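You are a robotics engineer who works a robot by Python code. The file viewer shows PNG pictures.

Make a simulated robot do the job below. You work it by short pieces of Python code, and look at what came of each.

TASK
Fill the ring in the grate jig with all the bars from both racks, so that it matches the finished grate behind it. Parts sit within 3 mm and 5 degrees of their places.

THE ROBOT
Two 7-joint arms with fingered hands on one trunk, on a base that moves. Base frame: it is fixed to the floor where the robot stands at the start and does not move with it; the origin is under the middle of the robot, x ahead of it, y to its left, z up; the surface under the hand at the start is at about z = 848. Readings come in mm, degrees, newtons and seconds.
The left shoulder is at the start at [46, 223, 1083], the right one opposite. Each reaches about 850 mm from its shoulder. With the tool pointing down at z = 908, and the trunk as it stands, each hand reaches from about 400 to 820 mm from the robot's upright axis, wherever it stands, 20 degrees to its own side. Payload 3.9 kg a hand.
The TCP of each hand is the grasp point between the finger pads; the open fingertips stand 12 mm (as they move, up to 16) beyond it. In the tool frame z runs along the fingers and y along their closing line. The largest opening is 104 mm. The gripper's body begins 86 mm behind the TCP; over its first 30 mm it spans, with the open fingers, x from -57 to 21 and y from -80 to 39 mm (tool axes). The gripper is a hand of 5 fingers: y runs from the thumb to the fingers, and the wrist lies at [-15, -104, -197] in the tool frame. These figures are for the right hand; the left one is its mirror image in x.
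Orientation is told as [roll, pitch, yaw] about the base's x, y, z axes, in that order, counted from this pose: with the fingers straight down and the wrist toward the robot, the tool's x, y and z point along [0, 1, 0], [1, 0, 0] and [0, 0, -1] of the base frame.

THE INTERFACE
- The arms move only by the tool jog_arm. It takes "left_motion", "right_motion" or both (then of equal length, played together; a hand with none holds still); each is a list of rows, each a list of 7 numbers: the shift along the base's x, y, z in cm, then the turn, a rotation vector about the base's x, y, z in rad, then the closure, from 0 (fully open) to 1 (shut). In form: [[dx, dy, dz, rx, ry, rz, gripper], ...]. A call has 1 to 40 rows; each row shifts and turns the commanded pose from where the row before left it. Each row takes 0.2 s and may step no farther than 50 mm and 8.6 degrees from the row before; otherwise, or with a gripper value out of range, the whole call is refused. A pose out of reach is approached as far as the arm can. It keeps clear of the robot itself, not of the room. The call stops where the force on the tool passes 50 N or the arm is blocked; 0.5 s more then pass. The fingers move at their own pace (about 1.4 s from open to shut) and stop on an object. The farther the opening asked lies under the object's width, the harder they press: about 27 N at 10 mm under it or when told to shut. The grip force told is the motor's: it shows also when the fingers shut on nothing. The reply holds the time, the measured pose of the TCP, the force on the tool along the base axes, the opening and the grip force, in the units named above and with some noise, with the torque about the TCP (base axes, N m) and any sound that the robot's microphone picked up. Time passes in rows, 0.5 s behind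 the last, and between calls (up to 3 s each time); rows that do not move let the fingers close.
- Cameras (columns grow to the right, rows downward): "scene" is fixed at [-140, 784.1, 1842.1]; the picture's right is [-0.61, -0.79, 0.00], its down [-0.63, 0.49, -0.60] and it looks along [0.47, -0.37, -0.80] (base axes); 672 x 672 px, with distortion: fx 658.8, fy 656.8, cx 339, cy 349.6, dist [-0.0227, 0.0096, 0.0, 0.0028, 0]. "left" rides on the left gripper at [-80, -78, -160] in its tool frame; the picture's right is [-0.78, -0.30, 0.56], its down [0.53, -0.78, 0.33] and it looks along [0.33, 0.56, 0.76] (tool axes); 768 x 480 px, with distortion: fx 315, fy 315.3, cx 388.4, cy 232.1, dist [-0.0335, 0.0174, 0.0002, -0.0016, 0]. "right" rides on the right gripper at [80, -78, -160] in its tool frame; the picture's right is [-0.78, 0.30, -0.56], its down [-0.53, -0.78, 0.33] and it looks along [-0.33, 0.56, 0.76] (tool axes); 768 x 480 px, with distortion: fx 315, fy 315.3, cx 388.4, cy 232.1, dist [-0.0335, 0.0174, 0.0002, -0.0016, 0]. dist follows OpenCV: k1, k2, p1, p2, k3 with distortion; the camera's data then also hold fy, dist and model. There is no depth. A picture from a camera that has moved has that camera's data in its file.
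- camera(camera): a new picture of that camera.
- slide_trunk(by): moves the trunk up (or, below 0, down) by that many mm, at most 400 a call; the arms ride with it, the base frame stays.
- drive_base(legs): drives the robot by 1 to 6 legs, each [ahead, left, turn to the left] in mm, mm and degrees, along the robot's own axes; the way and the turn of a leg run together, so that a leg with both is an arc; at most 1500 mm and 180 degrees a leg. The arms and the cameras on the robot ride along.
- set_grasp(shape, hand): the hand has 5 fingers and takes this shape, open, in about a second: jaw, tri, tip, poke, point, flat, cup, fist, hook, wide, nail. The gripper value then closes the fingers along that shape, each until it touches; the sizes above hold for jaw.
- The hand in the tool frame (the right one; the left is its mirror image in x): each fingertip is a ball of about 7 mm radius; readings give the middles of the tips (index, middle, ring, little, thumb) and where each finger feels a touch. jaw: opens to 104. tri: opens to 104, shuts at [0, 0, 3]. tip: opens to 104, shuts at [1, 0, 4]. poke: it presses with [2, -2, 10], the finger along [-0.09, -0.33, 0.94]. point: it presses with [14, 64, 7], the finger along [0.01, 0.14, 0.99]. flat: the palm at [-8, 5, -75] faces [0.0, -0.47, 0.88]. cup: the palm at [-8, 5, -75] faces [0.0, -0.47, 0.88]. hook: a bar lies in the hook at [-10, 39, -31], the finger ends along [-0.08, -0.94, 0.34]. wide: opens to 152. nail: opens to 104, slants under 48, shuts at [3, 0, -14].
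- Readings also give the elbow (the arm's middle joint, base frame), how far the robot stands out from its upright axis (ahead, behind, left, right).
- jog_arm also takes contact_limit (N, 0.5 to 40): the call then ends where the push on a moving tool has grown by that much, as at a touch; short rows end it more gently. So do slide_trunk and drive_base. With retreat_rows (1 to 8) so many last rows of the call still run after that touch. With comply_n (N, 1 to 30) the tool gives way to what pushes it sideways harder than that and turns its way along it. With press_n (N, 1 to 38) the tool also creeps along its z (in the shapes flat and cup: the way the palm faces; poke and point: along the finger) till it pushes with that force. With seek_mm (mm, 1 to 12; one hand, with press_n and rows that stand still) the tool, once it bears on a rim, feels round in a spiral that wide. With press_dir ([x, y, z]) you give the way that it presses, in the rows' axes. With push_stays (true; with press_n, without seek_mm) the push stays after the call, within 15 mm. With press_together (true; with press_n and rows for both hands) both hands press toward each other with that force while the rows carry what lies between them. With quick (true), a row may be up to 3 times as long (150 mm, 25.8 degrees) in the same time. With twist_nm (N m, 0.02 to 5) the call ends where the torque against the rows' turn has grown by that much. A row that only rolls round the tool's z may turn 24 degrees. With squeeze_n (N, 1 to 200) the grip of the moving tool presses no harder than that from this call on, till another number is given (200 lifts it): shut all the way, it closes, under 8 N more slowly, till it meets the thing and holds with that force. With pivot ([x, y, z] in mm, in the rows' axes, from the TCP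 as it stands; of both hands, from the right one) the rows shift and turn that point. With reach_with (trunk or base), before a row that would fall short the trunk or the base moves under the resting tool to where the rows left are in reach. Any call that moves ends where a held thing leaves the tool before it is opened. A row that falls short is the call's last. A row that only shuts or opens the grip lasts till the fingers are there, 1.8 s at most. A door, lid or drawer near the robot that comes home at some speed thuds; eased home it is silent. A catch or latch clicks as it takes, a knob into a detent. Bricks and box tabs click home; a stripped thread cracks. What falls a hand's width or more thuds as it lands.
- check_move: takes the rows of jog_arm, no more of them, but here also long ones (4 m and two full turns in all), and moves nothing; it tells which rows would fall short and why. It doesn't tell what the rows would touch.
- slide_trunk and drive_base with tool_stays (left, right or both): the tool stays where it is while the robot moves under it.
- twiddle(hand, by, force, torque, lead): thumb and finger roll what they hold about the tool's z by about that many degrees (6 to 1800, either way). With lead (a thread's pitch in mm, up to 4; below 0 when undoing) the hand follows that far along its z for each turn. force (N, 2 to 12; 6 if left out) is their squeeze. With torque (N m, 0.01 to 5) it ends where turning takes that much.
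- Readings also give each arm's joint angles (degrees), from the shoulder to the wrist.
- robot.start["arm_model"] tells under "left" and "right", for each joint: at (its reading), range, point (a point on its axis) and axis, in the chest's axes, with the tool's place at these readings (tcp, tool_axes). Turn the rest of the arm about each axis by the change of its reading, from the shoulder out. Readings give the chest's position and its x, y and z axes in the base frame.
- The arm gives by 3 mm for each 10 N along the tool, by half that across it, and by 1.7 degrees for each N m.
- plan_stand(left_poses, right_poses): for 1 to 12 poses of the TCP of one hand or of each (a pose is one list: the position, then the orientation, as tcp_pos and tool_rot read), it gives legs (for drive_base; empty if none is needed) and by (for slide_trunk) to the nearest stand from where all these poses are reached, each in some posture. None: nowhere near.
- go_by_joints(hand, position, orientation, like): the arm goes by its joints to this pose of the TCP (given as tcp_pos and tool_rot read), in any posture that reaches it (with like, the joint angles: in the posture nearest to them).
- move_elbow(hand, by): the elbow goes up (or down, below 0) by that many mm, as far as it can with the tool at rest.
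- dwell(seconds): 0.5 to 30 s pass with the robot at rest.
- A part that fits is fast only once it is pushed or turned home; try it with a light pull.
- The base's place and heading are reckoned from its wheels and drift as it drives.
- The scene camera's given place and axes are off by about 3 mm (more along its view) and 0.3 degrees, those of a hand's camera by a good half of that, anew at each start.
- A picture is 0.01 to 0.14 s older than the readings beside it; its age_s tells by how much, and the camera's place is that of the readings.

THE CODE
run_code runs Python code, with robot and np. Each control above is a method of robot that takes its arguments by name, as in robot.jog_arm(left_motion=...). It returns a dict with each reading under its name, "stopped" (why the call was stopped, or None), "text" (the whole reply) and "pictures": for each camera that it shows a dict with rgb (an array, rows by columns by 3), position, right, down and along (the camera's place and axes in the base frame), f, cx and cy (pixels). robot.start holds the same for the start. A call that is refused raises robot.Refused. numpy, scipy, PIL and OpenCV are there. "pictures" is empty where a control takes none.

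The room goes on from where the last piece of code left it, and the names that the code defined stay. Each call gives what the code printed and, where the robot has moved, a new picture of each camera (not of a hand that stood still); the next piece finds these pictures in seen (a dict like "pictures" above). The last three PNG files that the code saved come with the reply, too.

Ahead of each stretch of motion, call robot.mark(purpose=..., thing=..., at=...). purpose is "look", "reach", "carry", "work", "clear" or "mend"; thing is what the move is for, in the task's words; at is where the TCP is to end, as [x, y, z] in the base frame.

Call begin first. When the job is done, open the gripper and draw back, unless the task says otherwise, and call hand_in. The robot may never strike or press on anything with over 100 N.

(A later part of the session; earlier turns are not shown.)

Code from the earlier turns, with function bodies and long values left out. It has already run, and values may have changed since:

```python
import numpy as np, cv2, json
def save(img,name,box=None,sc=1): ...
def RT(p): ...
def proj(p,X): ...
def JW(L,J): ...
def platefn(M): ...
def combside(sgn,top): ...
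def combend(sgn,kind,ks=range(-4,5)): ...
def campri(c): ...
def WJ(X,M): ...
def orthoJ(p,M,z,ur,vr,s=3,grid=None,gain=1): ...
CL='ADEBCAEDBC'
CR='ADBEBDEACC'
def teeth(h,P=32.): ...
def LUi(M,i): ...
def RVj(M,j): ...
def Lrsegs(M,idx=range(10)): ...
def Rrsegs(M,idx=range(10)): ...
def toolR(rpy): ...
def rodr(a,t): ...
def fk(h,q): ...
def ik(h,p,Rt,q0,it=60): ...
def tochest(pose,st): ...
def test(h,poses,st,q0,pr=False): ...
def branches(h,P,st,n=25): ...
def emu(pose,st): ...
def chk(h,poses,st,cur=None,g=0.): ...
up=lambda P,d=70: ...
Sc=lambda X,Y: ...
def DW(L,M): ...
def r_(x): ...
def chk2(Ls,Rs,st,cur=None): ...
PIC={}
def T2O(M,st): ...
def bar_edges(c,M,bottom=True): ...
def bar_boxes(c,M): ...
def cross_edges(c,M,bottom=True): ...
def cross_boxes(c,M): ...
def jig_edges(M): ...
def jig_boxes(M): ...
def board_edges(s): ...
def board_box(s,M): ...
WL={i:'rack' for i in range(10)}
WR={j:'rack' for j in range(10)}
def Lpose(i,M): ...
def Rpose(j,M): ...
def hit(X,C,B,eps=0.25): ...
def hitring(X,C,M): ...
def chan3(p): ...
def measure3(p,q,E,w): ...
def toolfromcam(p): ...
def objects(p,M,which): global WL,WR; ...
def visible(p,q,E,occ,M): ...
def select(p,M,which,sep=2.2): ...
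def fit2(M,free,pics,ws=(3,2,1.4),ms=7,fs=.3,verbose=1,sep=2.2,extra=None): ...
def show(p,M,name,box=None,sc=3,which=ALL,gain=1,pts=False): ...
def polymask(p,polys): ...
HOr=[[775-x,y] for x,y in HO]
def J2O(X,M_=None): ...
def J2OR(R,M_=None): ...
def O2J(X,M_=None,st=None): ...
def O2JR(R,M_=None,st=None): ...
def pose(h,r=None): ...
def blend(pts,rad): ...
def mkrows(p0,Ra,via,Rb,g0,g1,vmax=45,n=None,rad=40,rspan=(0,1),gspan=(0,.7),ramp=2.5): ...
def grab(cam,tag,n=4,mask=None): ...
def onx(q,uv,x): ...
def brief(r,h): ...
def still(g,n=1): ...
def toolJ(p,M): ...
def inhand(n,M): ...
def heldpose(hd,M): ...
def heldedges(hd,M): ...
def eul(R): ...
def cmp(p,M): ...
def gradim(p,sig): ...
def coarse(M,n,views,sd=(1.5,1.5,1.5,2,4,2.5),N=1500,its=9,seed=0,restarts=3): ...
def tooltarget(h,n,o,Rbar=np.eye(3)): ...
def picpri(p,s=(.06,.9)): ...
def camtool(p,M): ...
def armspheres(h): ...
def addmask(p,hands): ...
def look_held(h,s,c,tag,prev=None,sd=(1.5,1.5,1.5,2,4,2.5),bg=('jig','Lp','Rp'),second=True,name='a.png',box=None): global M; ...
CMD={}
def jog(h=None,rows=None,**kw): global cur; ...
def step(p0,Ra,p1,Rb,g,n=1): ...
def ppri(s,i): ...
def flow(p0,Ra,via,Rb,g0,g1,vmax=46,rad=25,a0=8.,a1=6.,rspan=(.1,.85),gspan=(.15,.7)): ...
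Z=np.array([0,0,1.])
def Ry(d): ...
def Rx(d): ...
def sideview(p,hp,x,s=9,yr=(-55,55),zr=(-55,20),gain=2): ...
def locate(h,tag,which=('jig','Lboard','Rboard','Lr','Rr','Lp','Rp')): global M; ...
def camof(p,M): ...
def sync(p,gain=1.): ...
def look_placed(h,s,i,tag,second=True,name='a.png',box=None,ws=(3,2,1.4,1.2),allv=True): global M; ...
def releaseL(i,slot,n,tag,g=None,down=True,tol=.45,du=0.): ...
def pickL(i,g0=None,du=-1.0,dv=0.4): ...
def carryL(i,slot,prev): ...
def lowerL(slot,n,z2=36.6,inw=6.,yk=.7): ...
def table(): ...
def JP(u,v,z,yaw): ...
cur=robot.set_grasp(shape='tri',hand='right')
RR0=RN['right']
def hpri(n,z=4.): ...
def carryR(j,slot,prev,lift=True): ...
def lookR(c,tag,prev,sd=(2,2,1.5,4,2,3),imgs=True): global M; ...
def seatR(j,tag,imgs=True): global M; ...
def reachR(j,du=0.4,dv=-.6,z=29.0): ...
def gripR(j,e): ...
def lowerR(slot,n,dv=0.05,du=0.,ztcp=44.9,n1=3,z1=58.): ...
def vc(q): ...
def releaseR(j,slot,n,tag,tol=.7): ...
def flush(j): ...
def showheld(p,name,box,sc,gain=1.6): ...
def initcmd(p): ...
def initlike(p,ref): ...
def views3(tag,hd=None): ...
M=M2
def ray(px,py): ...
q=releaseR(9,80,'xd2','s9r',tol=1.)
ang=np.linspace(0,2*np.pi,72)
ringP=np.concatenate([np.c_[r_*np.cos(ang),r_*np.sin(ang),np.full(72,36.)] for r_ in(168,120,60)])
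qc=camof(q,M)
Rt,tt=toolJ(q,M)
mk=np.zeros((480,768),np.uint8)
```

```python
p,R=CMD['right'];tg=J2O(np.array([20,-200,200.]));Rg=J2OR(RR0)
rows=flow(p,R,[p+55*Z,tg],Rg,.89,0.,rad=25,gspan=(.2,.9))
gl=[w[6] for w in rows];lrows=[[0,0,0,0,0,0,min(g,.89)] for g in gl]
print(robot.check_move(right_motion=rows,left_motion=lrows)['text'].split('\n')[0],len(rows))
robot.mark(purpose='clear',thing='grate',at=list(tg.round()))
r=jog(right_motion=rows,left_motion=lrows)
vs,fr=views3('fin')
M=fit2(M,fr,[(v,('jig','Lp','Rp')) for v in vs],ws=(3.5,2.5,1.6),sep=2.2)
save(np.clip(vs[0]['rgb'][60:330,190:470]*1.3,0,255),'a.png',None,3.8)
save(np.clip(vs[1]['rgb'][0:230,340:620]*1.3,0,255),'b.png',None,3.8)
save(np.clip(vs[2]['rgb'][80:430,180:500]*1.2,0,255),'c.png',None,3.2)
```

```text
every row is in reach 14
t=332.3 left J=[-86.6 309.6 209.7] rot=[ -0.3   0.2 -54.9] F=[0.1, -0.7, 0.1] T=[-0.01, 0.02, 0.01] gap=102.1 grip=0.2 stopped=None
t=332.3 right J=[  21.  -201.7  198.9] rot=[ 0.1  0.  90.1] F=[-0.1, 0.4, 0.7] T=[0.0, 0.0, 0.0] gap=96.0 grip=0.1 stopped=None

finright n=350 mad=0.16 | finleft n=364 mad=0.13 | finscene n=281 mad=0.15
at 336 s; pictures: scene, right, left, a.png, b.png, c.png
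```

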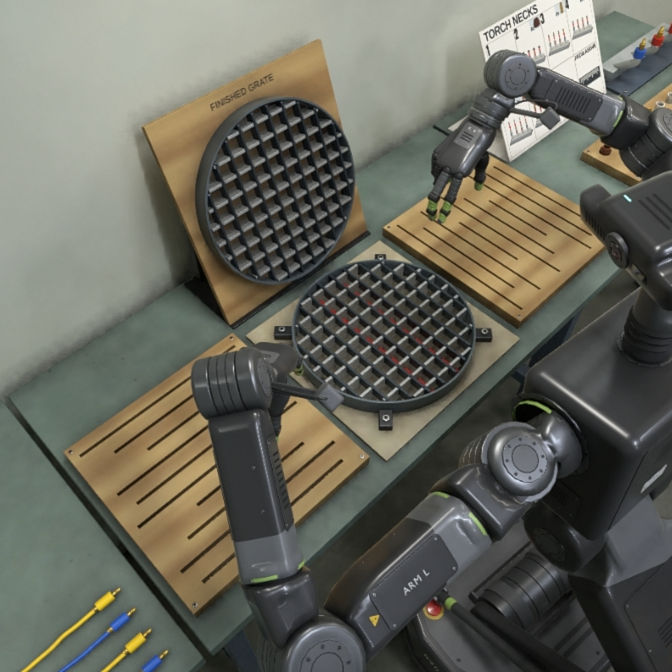

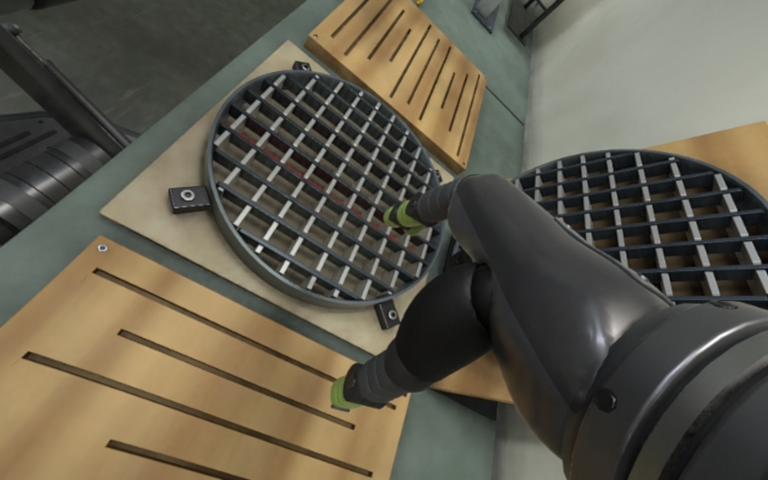

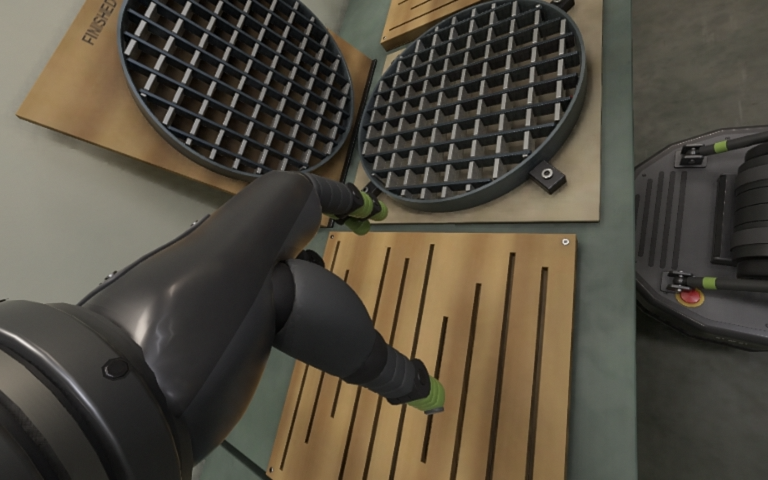

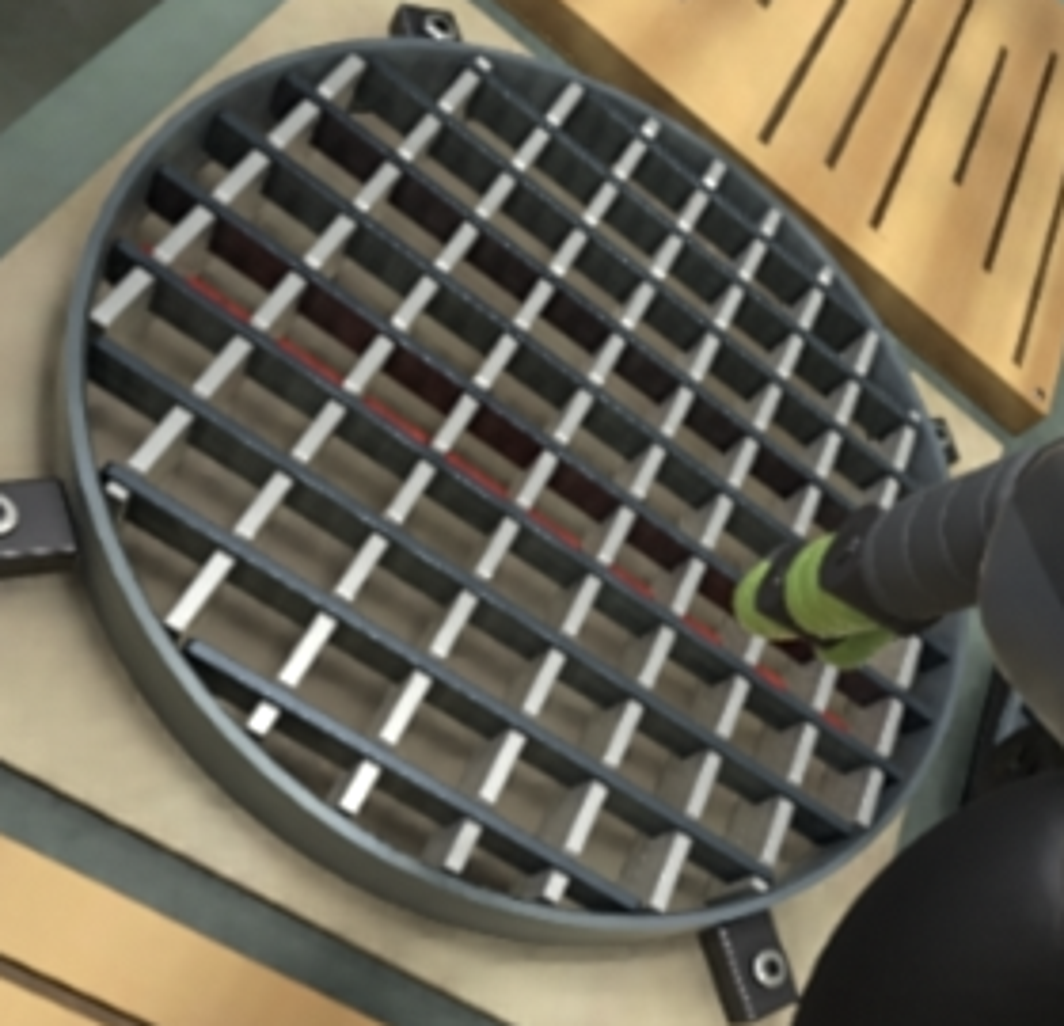

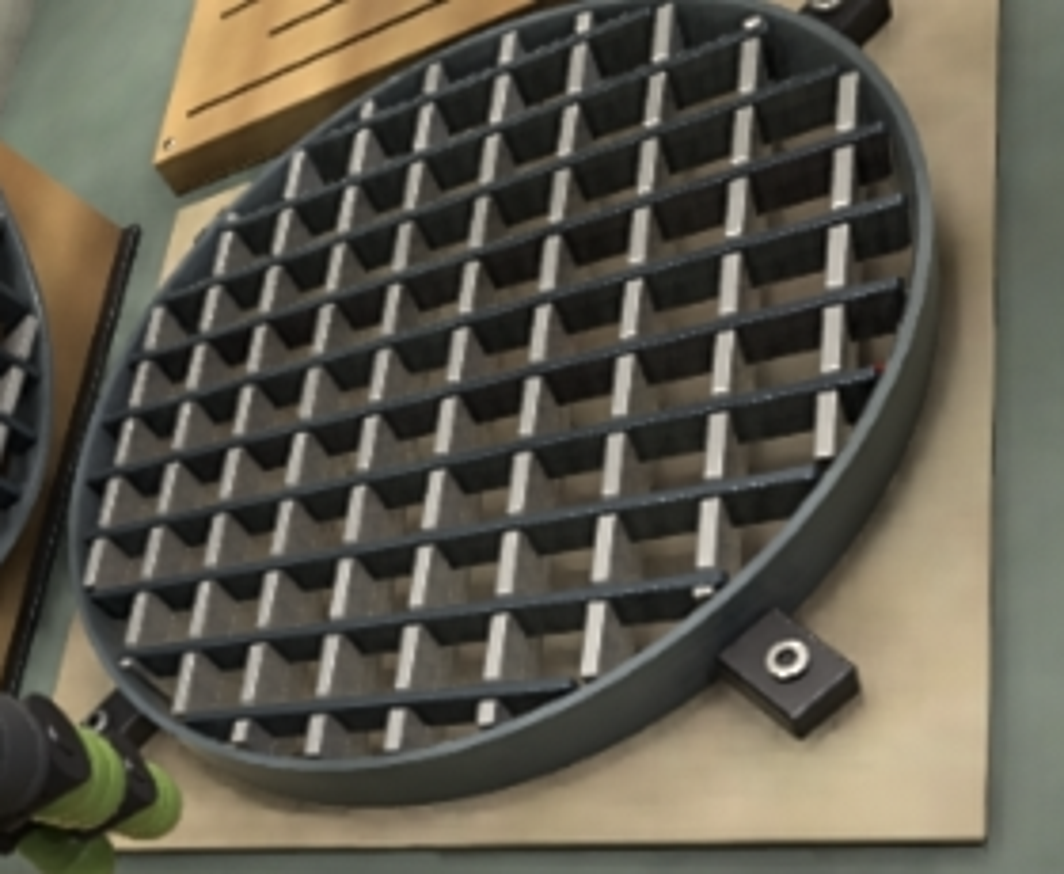

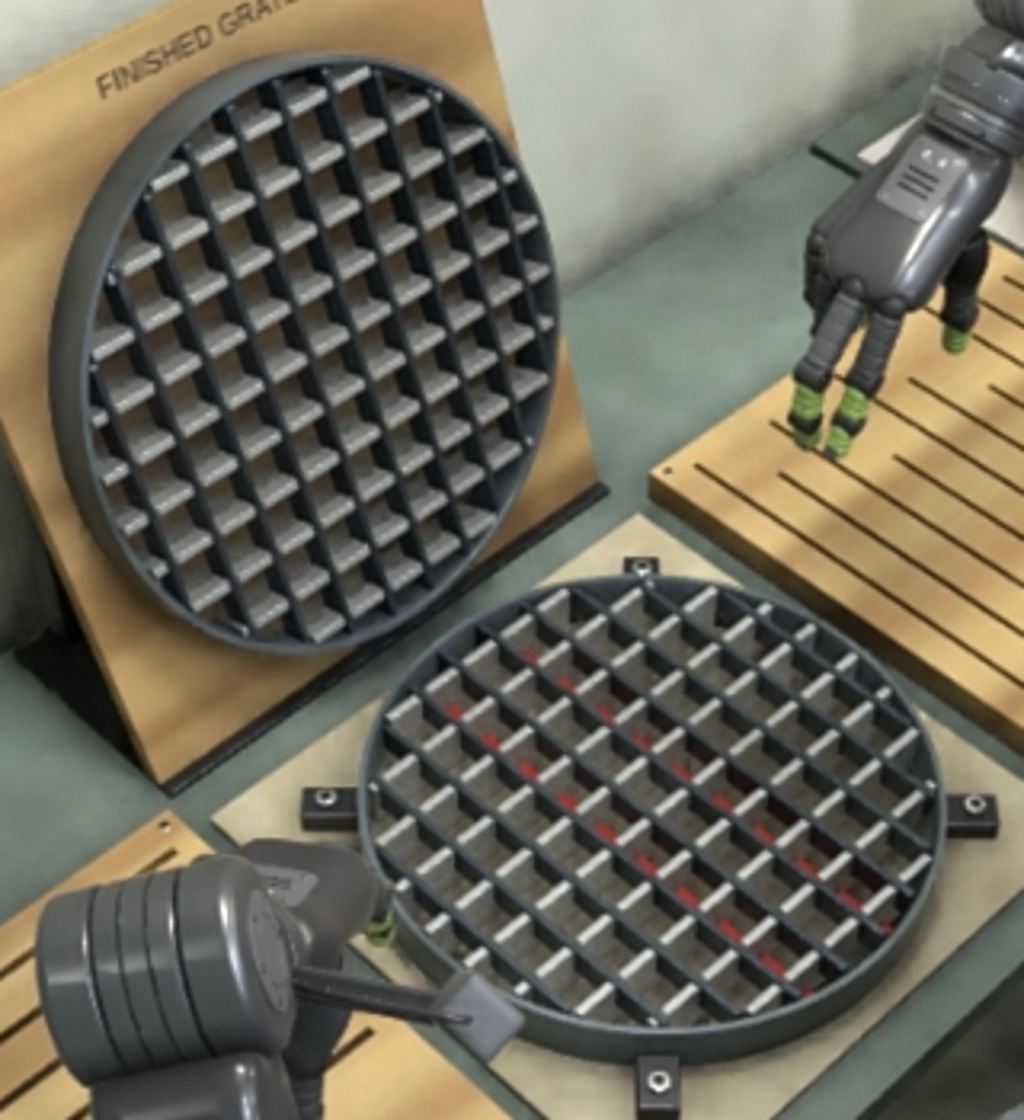

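```python
near=[PIC['s8rright'],PIC['s9rright']]
free=dict(fr);[free.update(picpri(v,(.2,1.5))) for v in near]
for k in range(10):
    free.update({f'Lp{k}u':(0,1.5),f'Lp{k}v':(0,2),f'Lp{k}z':(0,2),f'Lp{k}b':(0,1),f'Lp{k}c':(0,1),f'Lp{k}a':(0,1)})
    free.update({f'Rp{k}u':(0,2),f'Rp{k}v':(0,1.5),f'Rp{k}z':(0,3),f'Rp{k}b':(0,1),f'Rp{k}c':(0,1),f'Rp{k}a':(0,1.5)})
MF=fit2(M,free,[(v,('jig','Lp','Rp')) for v in vs+near],ws=(2.5,1.8,1.3),sep=2.0,ms=5,verbose=0)
for s,W,C in(('L',WL,CL),('R',WR,CR)):
    for k in sorted(range(10),key=lambda k:W[k]):
        print(s,'%5d'%W[k],C[k],' '.join('%s=%5.2f(%.2f)'%(c,MF.get(f'{s}p{k}{c}',0),MF['_sd'].get(f'{s}p{k}{c}',0)) for c in'uvzabc'))
show(vs[0],MF,'a.png',(190,60,470,330),3.8,gain=1.3,which=('Rp',))
show(vs[1],MF,'b.png',(340,0,620,230),3.8,gain=1.3,which=('Rp',))
print(O2J(np.array(cur['left_tcp_pos'])),O2J(np.array(cur['right_tcp_pos'])))
```

```text
L  -144 E u=-0.10(0.06) v= 0.40(0.09) z= 0.36(0.13) a=-0.05(0.11) b=-0.44(0.39) c=-0.35(0.05)
L  -112 D u=-0.31(0.05) v=-0.06(0.07) z= 0.39(0.12) a= 0.04(0.07) b= 0.03(0.33) c=-0.01(0.04)
L   -80 C u=-0.36(0.05) v=-0.17(0.07) z= 0.45(0.11) a= 0.02(0.07) b=-0.15(0.32) c=-0.03(0.03)
L   -48 B u=-0.12(0.06) v= 0.10(0.06) z= 0.38(0.14) a= 0.09(0.07) b=-1.13(0.45) c= 0.02(0.03)
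L   -16 A u=-0.24(0.07) v= 0.49(0.06) z= 0.18(0.14) a= 0.07(0.07) b=-0.30(0.47) c=-0.05(0.03)
L    16 A u= 0.03(0.09) v= 0.21(0.06) z= 0.40(0.16) a= 0.06(0.08) b=-0.83(0.51) c= 0.42(0.05)
L    48 B u=-0.36(0.11) v=-0.13(0.07) z= 0.22(0.17) a= 0.05(0.07) b=-0.91(0.40) c= 0.03(0.05)
L    80 C u=-0.07(0.14) v=-0.14(0.08) z= 0.10(0.19) a=-0.01(0.10) b=-0.47(0.71) c= 0.37(0.07)
L   112 D u=-0.03(0.18) v=-0.32(0.10) z= 0.10(0.20) a= 0.05(0.12) b=-0.88(0.75) c= 0.24(0.10)
L   144 E u=-0.04(0.22) v=-0.14(0.15) z= 0.06(0.26) a=-0.08(0.23) b=-0.32(0.85) c=-0.05(0.20)
R  -144 E u= 0.13(0.17) v= 0.17(0.09) z=-0.59(0.29) a= 0.02(0.43) b= 0.41(0.24) c= 0.04(0.08)
R  -112 D u=-0.82(0.26) v= 0.30(0.27) z= 0.23(0.71) a= 0.75(0.45) b=-0.06(0.45) c=-0.01(0.16)
R   -80 C u=-0.45(0.25) v= 0.07(0.31) z= 0.35(0.61) a= 0.99(0.33) b=-0.03(0.30) c=-0.02(0.15)
R   -48 B u=-0.90(0.22) v=-0.59(0.38) z= 1.06(0.58) a= 1.77(0.45) b=-0.22(0.26) c=-0.20(0.17)
R   -16 A u=-0.09(0.18) v=-0.03(0.11) z= 0.01(0.24) a= 2.02(0.42) b= 0.08(0.14) c=-0.02(0.07)
R    16 A u= 0.06(0.19) v= 0.17(0.09) z= 0.15(0.19) a= 1.00(0.38) b= 0.00(0.12) c=-0.02(0.06)
R    48 B u=-2.13(0.22) v= 0.29(0.09) z= 0.25(0.20) a= 1.31(0.80) b=-0.31(0.13) c=-0.18(0.06)
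R    80 C u=-0.33(0.72) v= 0.03(0.14) z= 0.35(0.23) a= 1.28(0.52) b=-0.03(0.15) c=-0.03(0.09)
R   112 D u=-1.58(0.31) v= 0.09(0.17) z= 0.25(0.18) a= 1.68(0.54) b=-0.00(0.14) c=-0.03(0.13)
R   144 E u= 0.34(0.37) v=-0.11(0.26) z= 0.00(0.44) a= 0.07(1.46) b=-0.15(0.45) c= 0.07(0.29)
[-86.62358373 309.62937657 209.68068001] [  20.95216478 -201.65025175  198.88068001]
at 336 s; pictures: a.png, b.png
```

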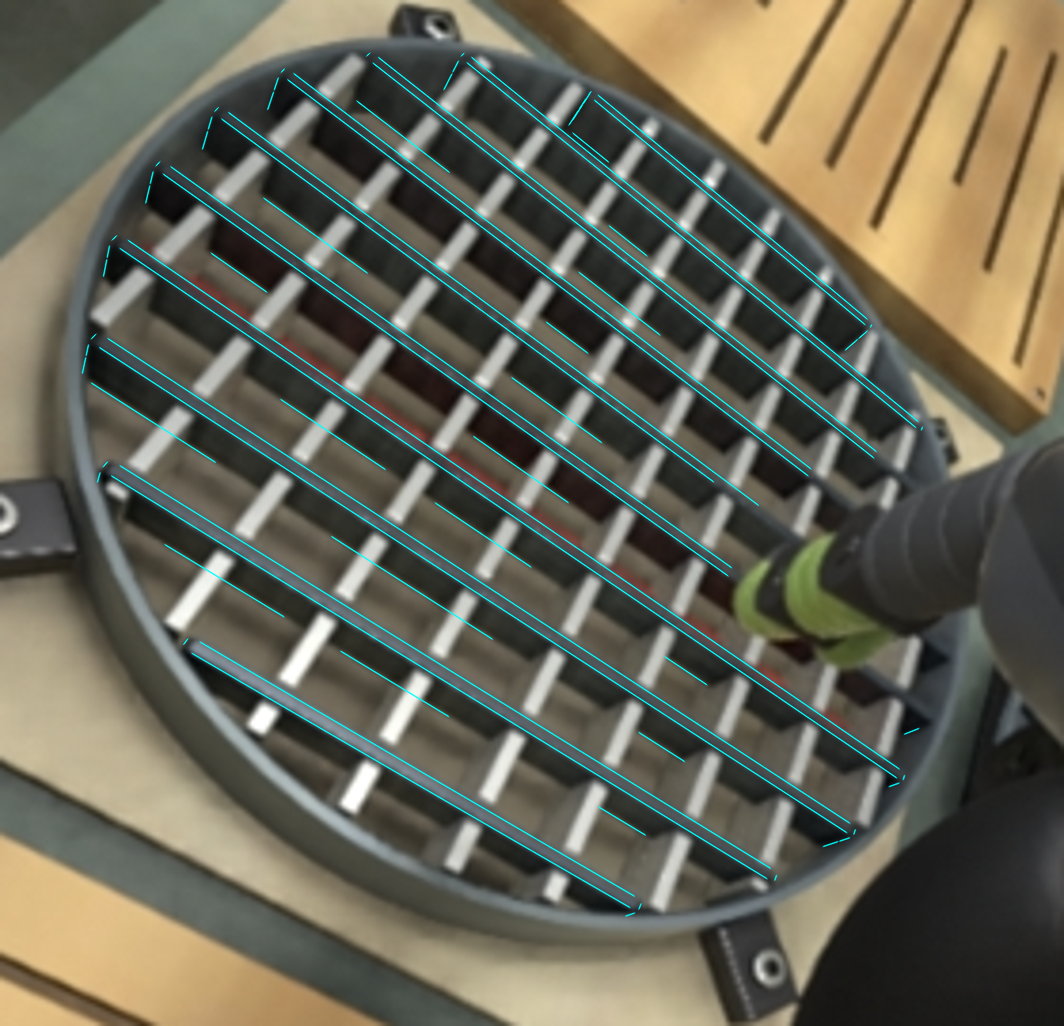

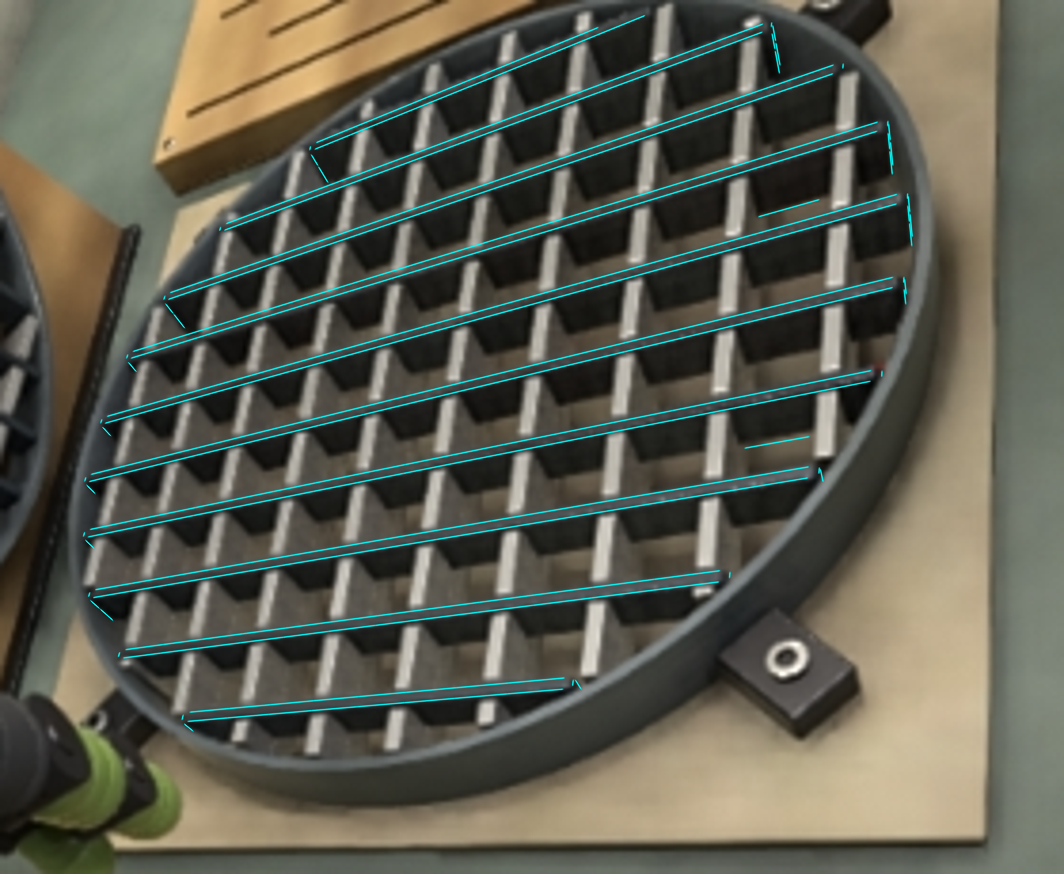

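```python
from PIL import Image
def endcrop(p,j,sgn,half=20,sc=13,gain=2.6):
    M0=dict(M);[M0.__setitem__(f'Rp{j}{c}',0.) for c in'uvzabc']
    E=cross_edges(CR[j],M0);top=E[:,:,2].max();L=np.abs(E[:,:,0]).max();E=E+np.array([0,WR[j],35.7-top])
    qc=camof(p,M);c=proj(qc,JW(np.array([[sgn*L,WR[j],33.]]),M))[0].round().astype(int)
    x0,y0=max(c[0]-half,0),max(c[1]-half,0);im=np.clip(p['rgb'][y0:y0+2*half,x0:x0+2*half]*gain,0,255).astype(np.uint8)
    im=cv2.resize(im,None,fx=sc,fy=sc,interpolation=cv2.INTER_CUBIC)
    for du,col in((0,(0,255,255)),(-2,(255,60,60))):
        P=np.array([[sgn*L+du,WR[j]+a,z] for a,z in((-2,17.5),(-2,34),(2,34),(2,17.5))]);uv=(proj(qc,JW(P,M))-[x0,y0]+.5)*sc
        cv2.polylines(im,[uv.round().astype(np.int32)],False,col,1,cv2.LINE_AA)
    out=np.zeros((2*half*sc,2*half*sc,3),np.uint8);out[:im.shape[0],:im.shape[1]]=im;return out
a=np.concatenate([np.concatenate([endcrop(PIC['xd1right'],4,-1),endcrop(PIC['s9rright'],4,-1)],1),np.concatenate([endcrop(PIC['s6rright'],5,-1),endcrop(PIC['s9rright'],5,-1)],1)],0)
Image.fromarray(a).save('a.png')
b=np.concatenate([np.concatenate([endcrop(PIC['s9rright'],9,-1),endcrop(PIC['s6rright'],5,1)],1),np.concatenate([endcrop(PIC['s9rright'],4,1),endcrop(PIC['s8rright'],2,-1)],1)],0)
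Image.fromarray(b).save('b.png')
```

```text
at 336 s; pictures: a.png, b.png
```

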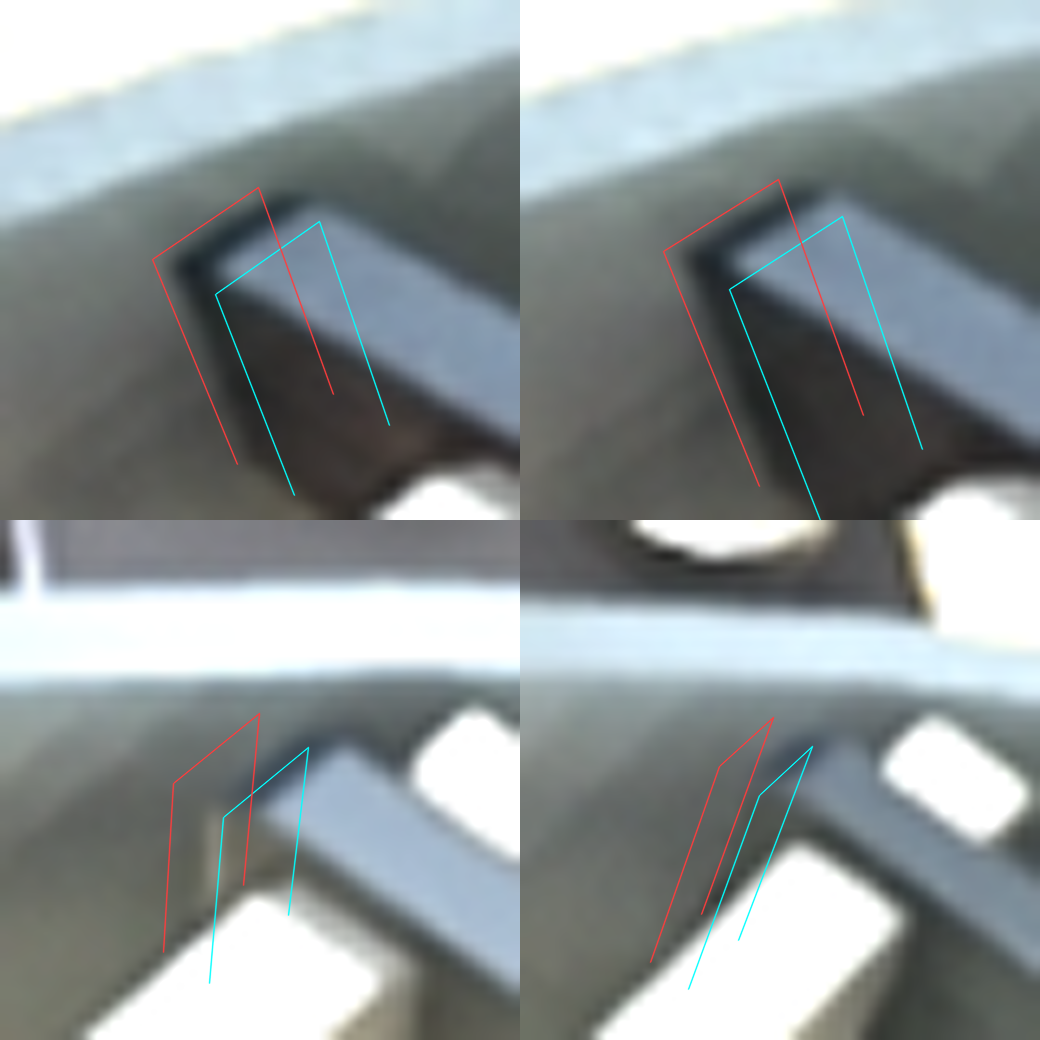

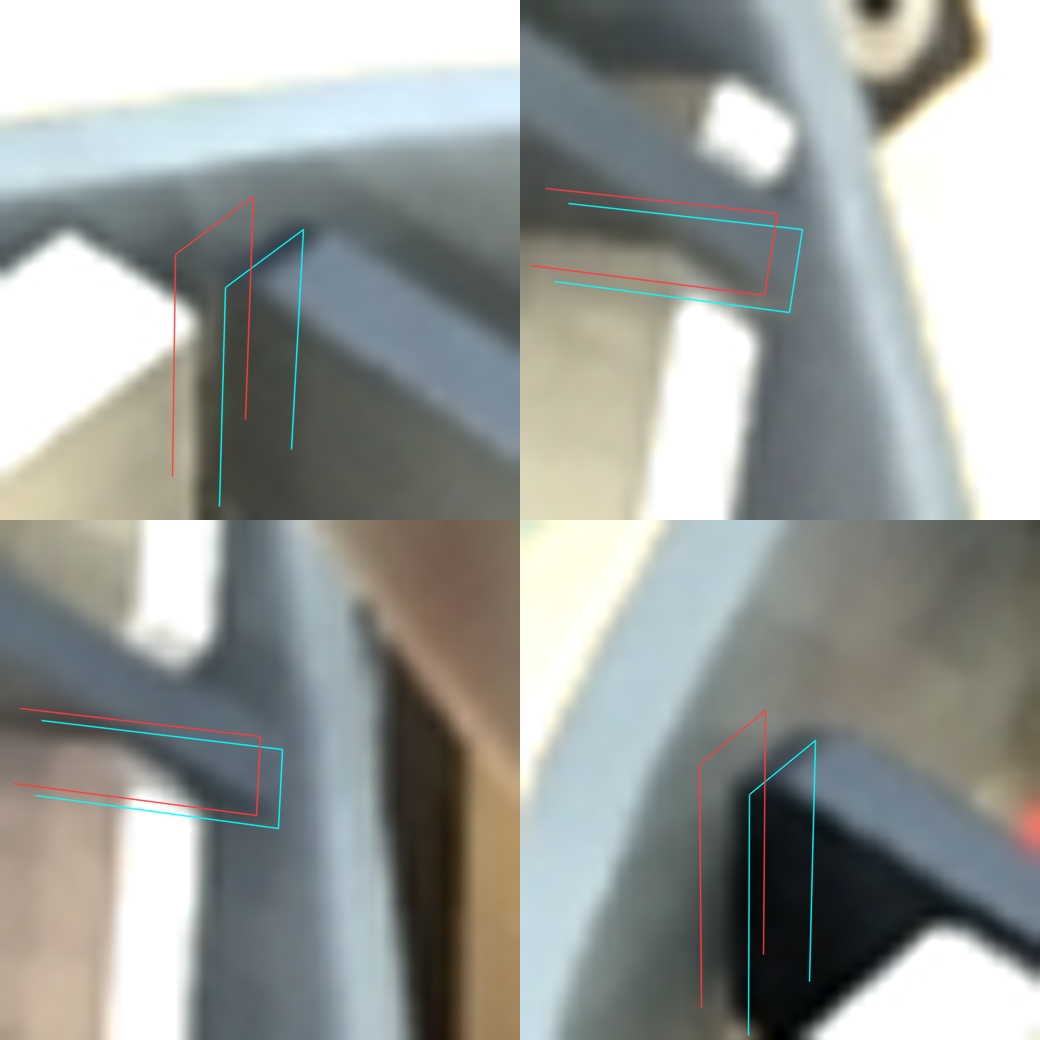

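Request:
hand_in()

```text
Handed in.
```

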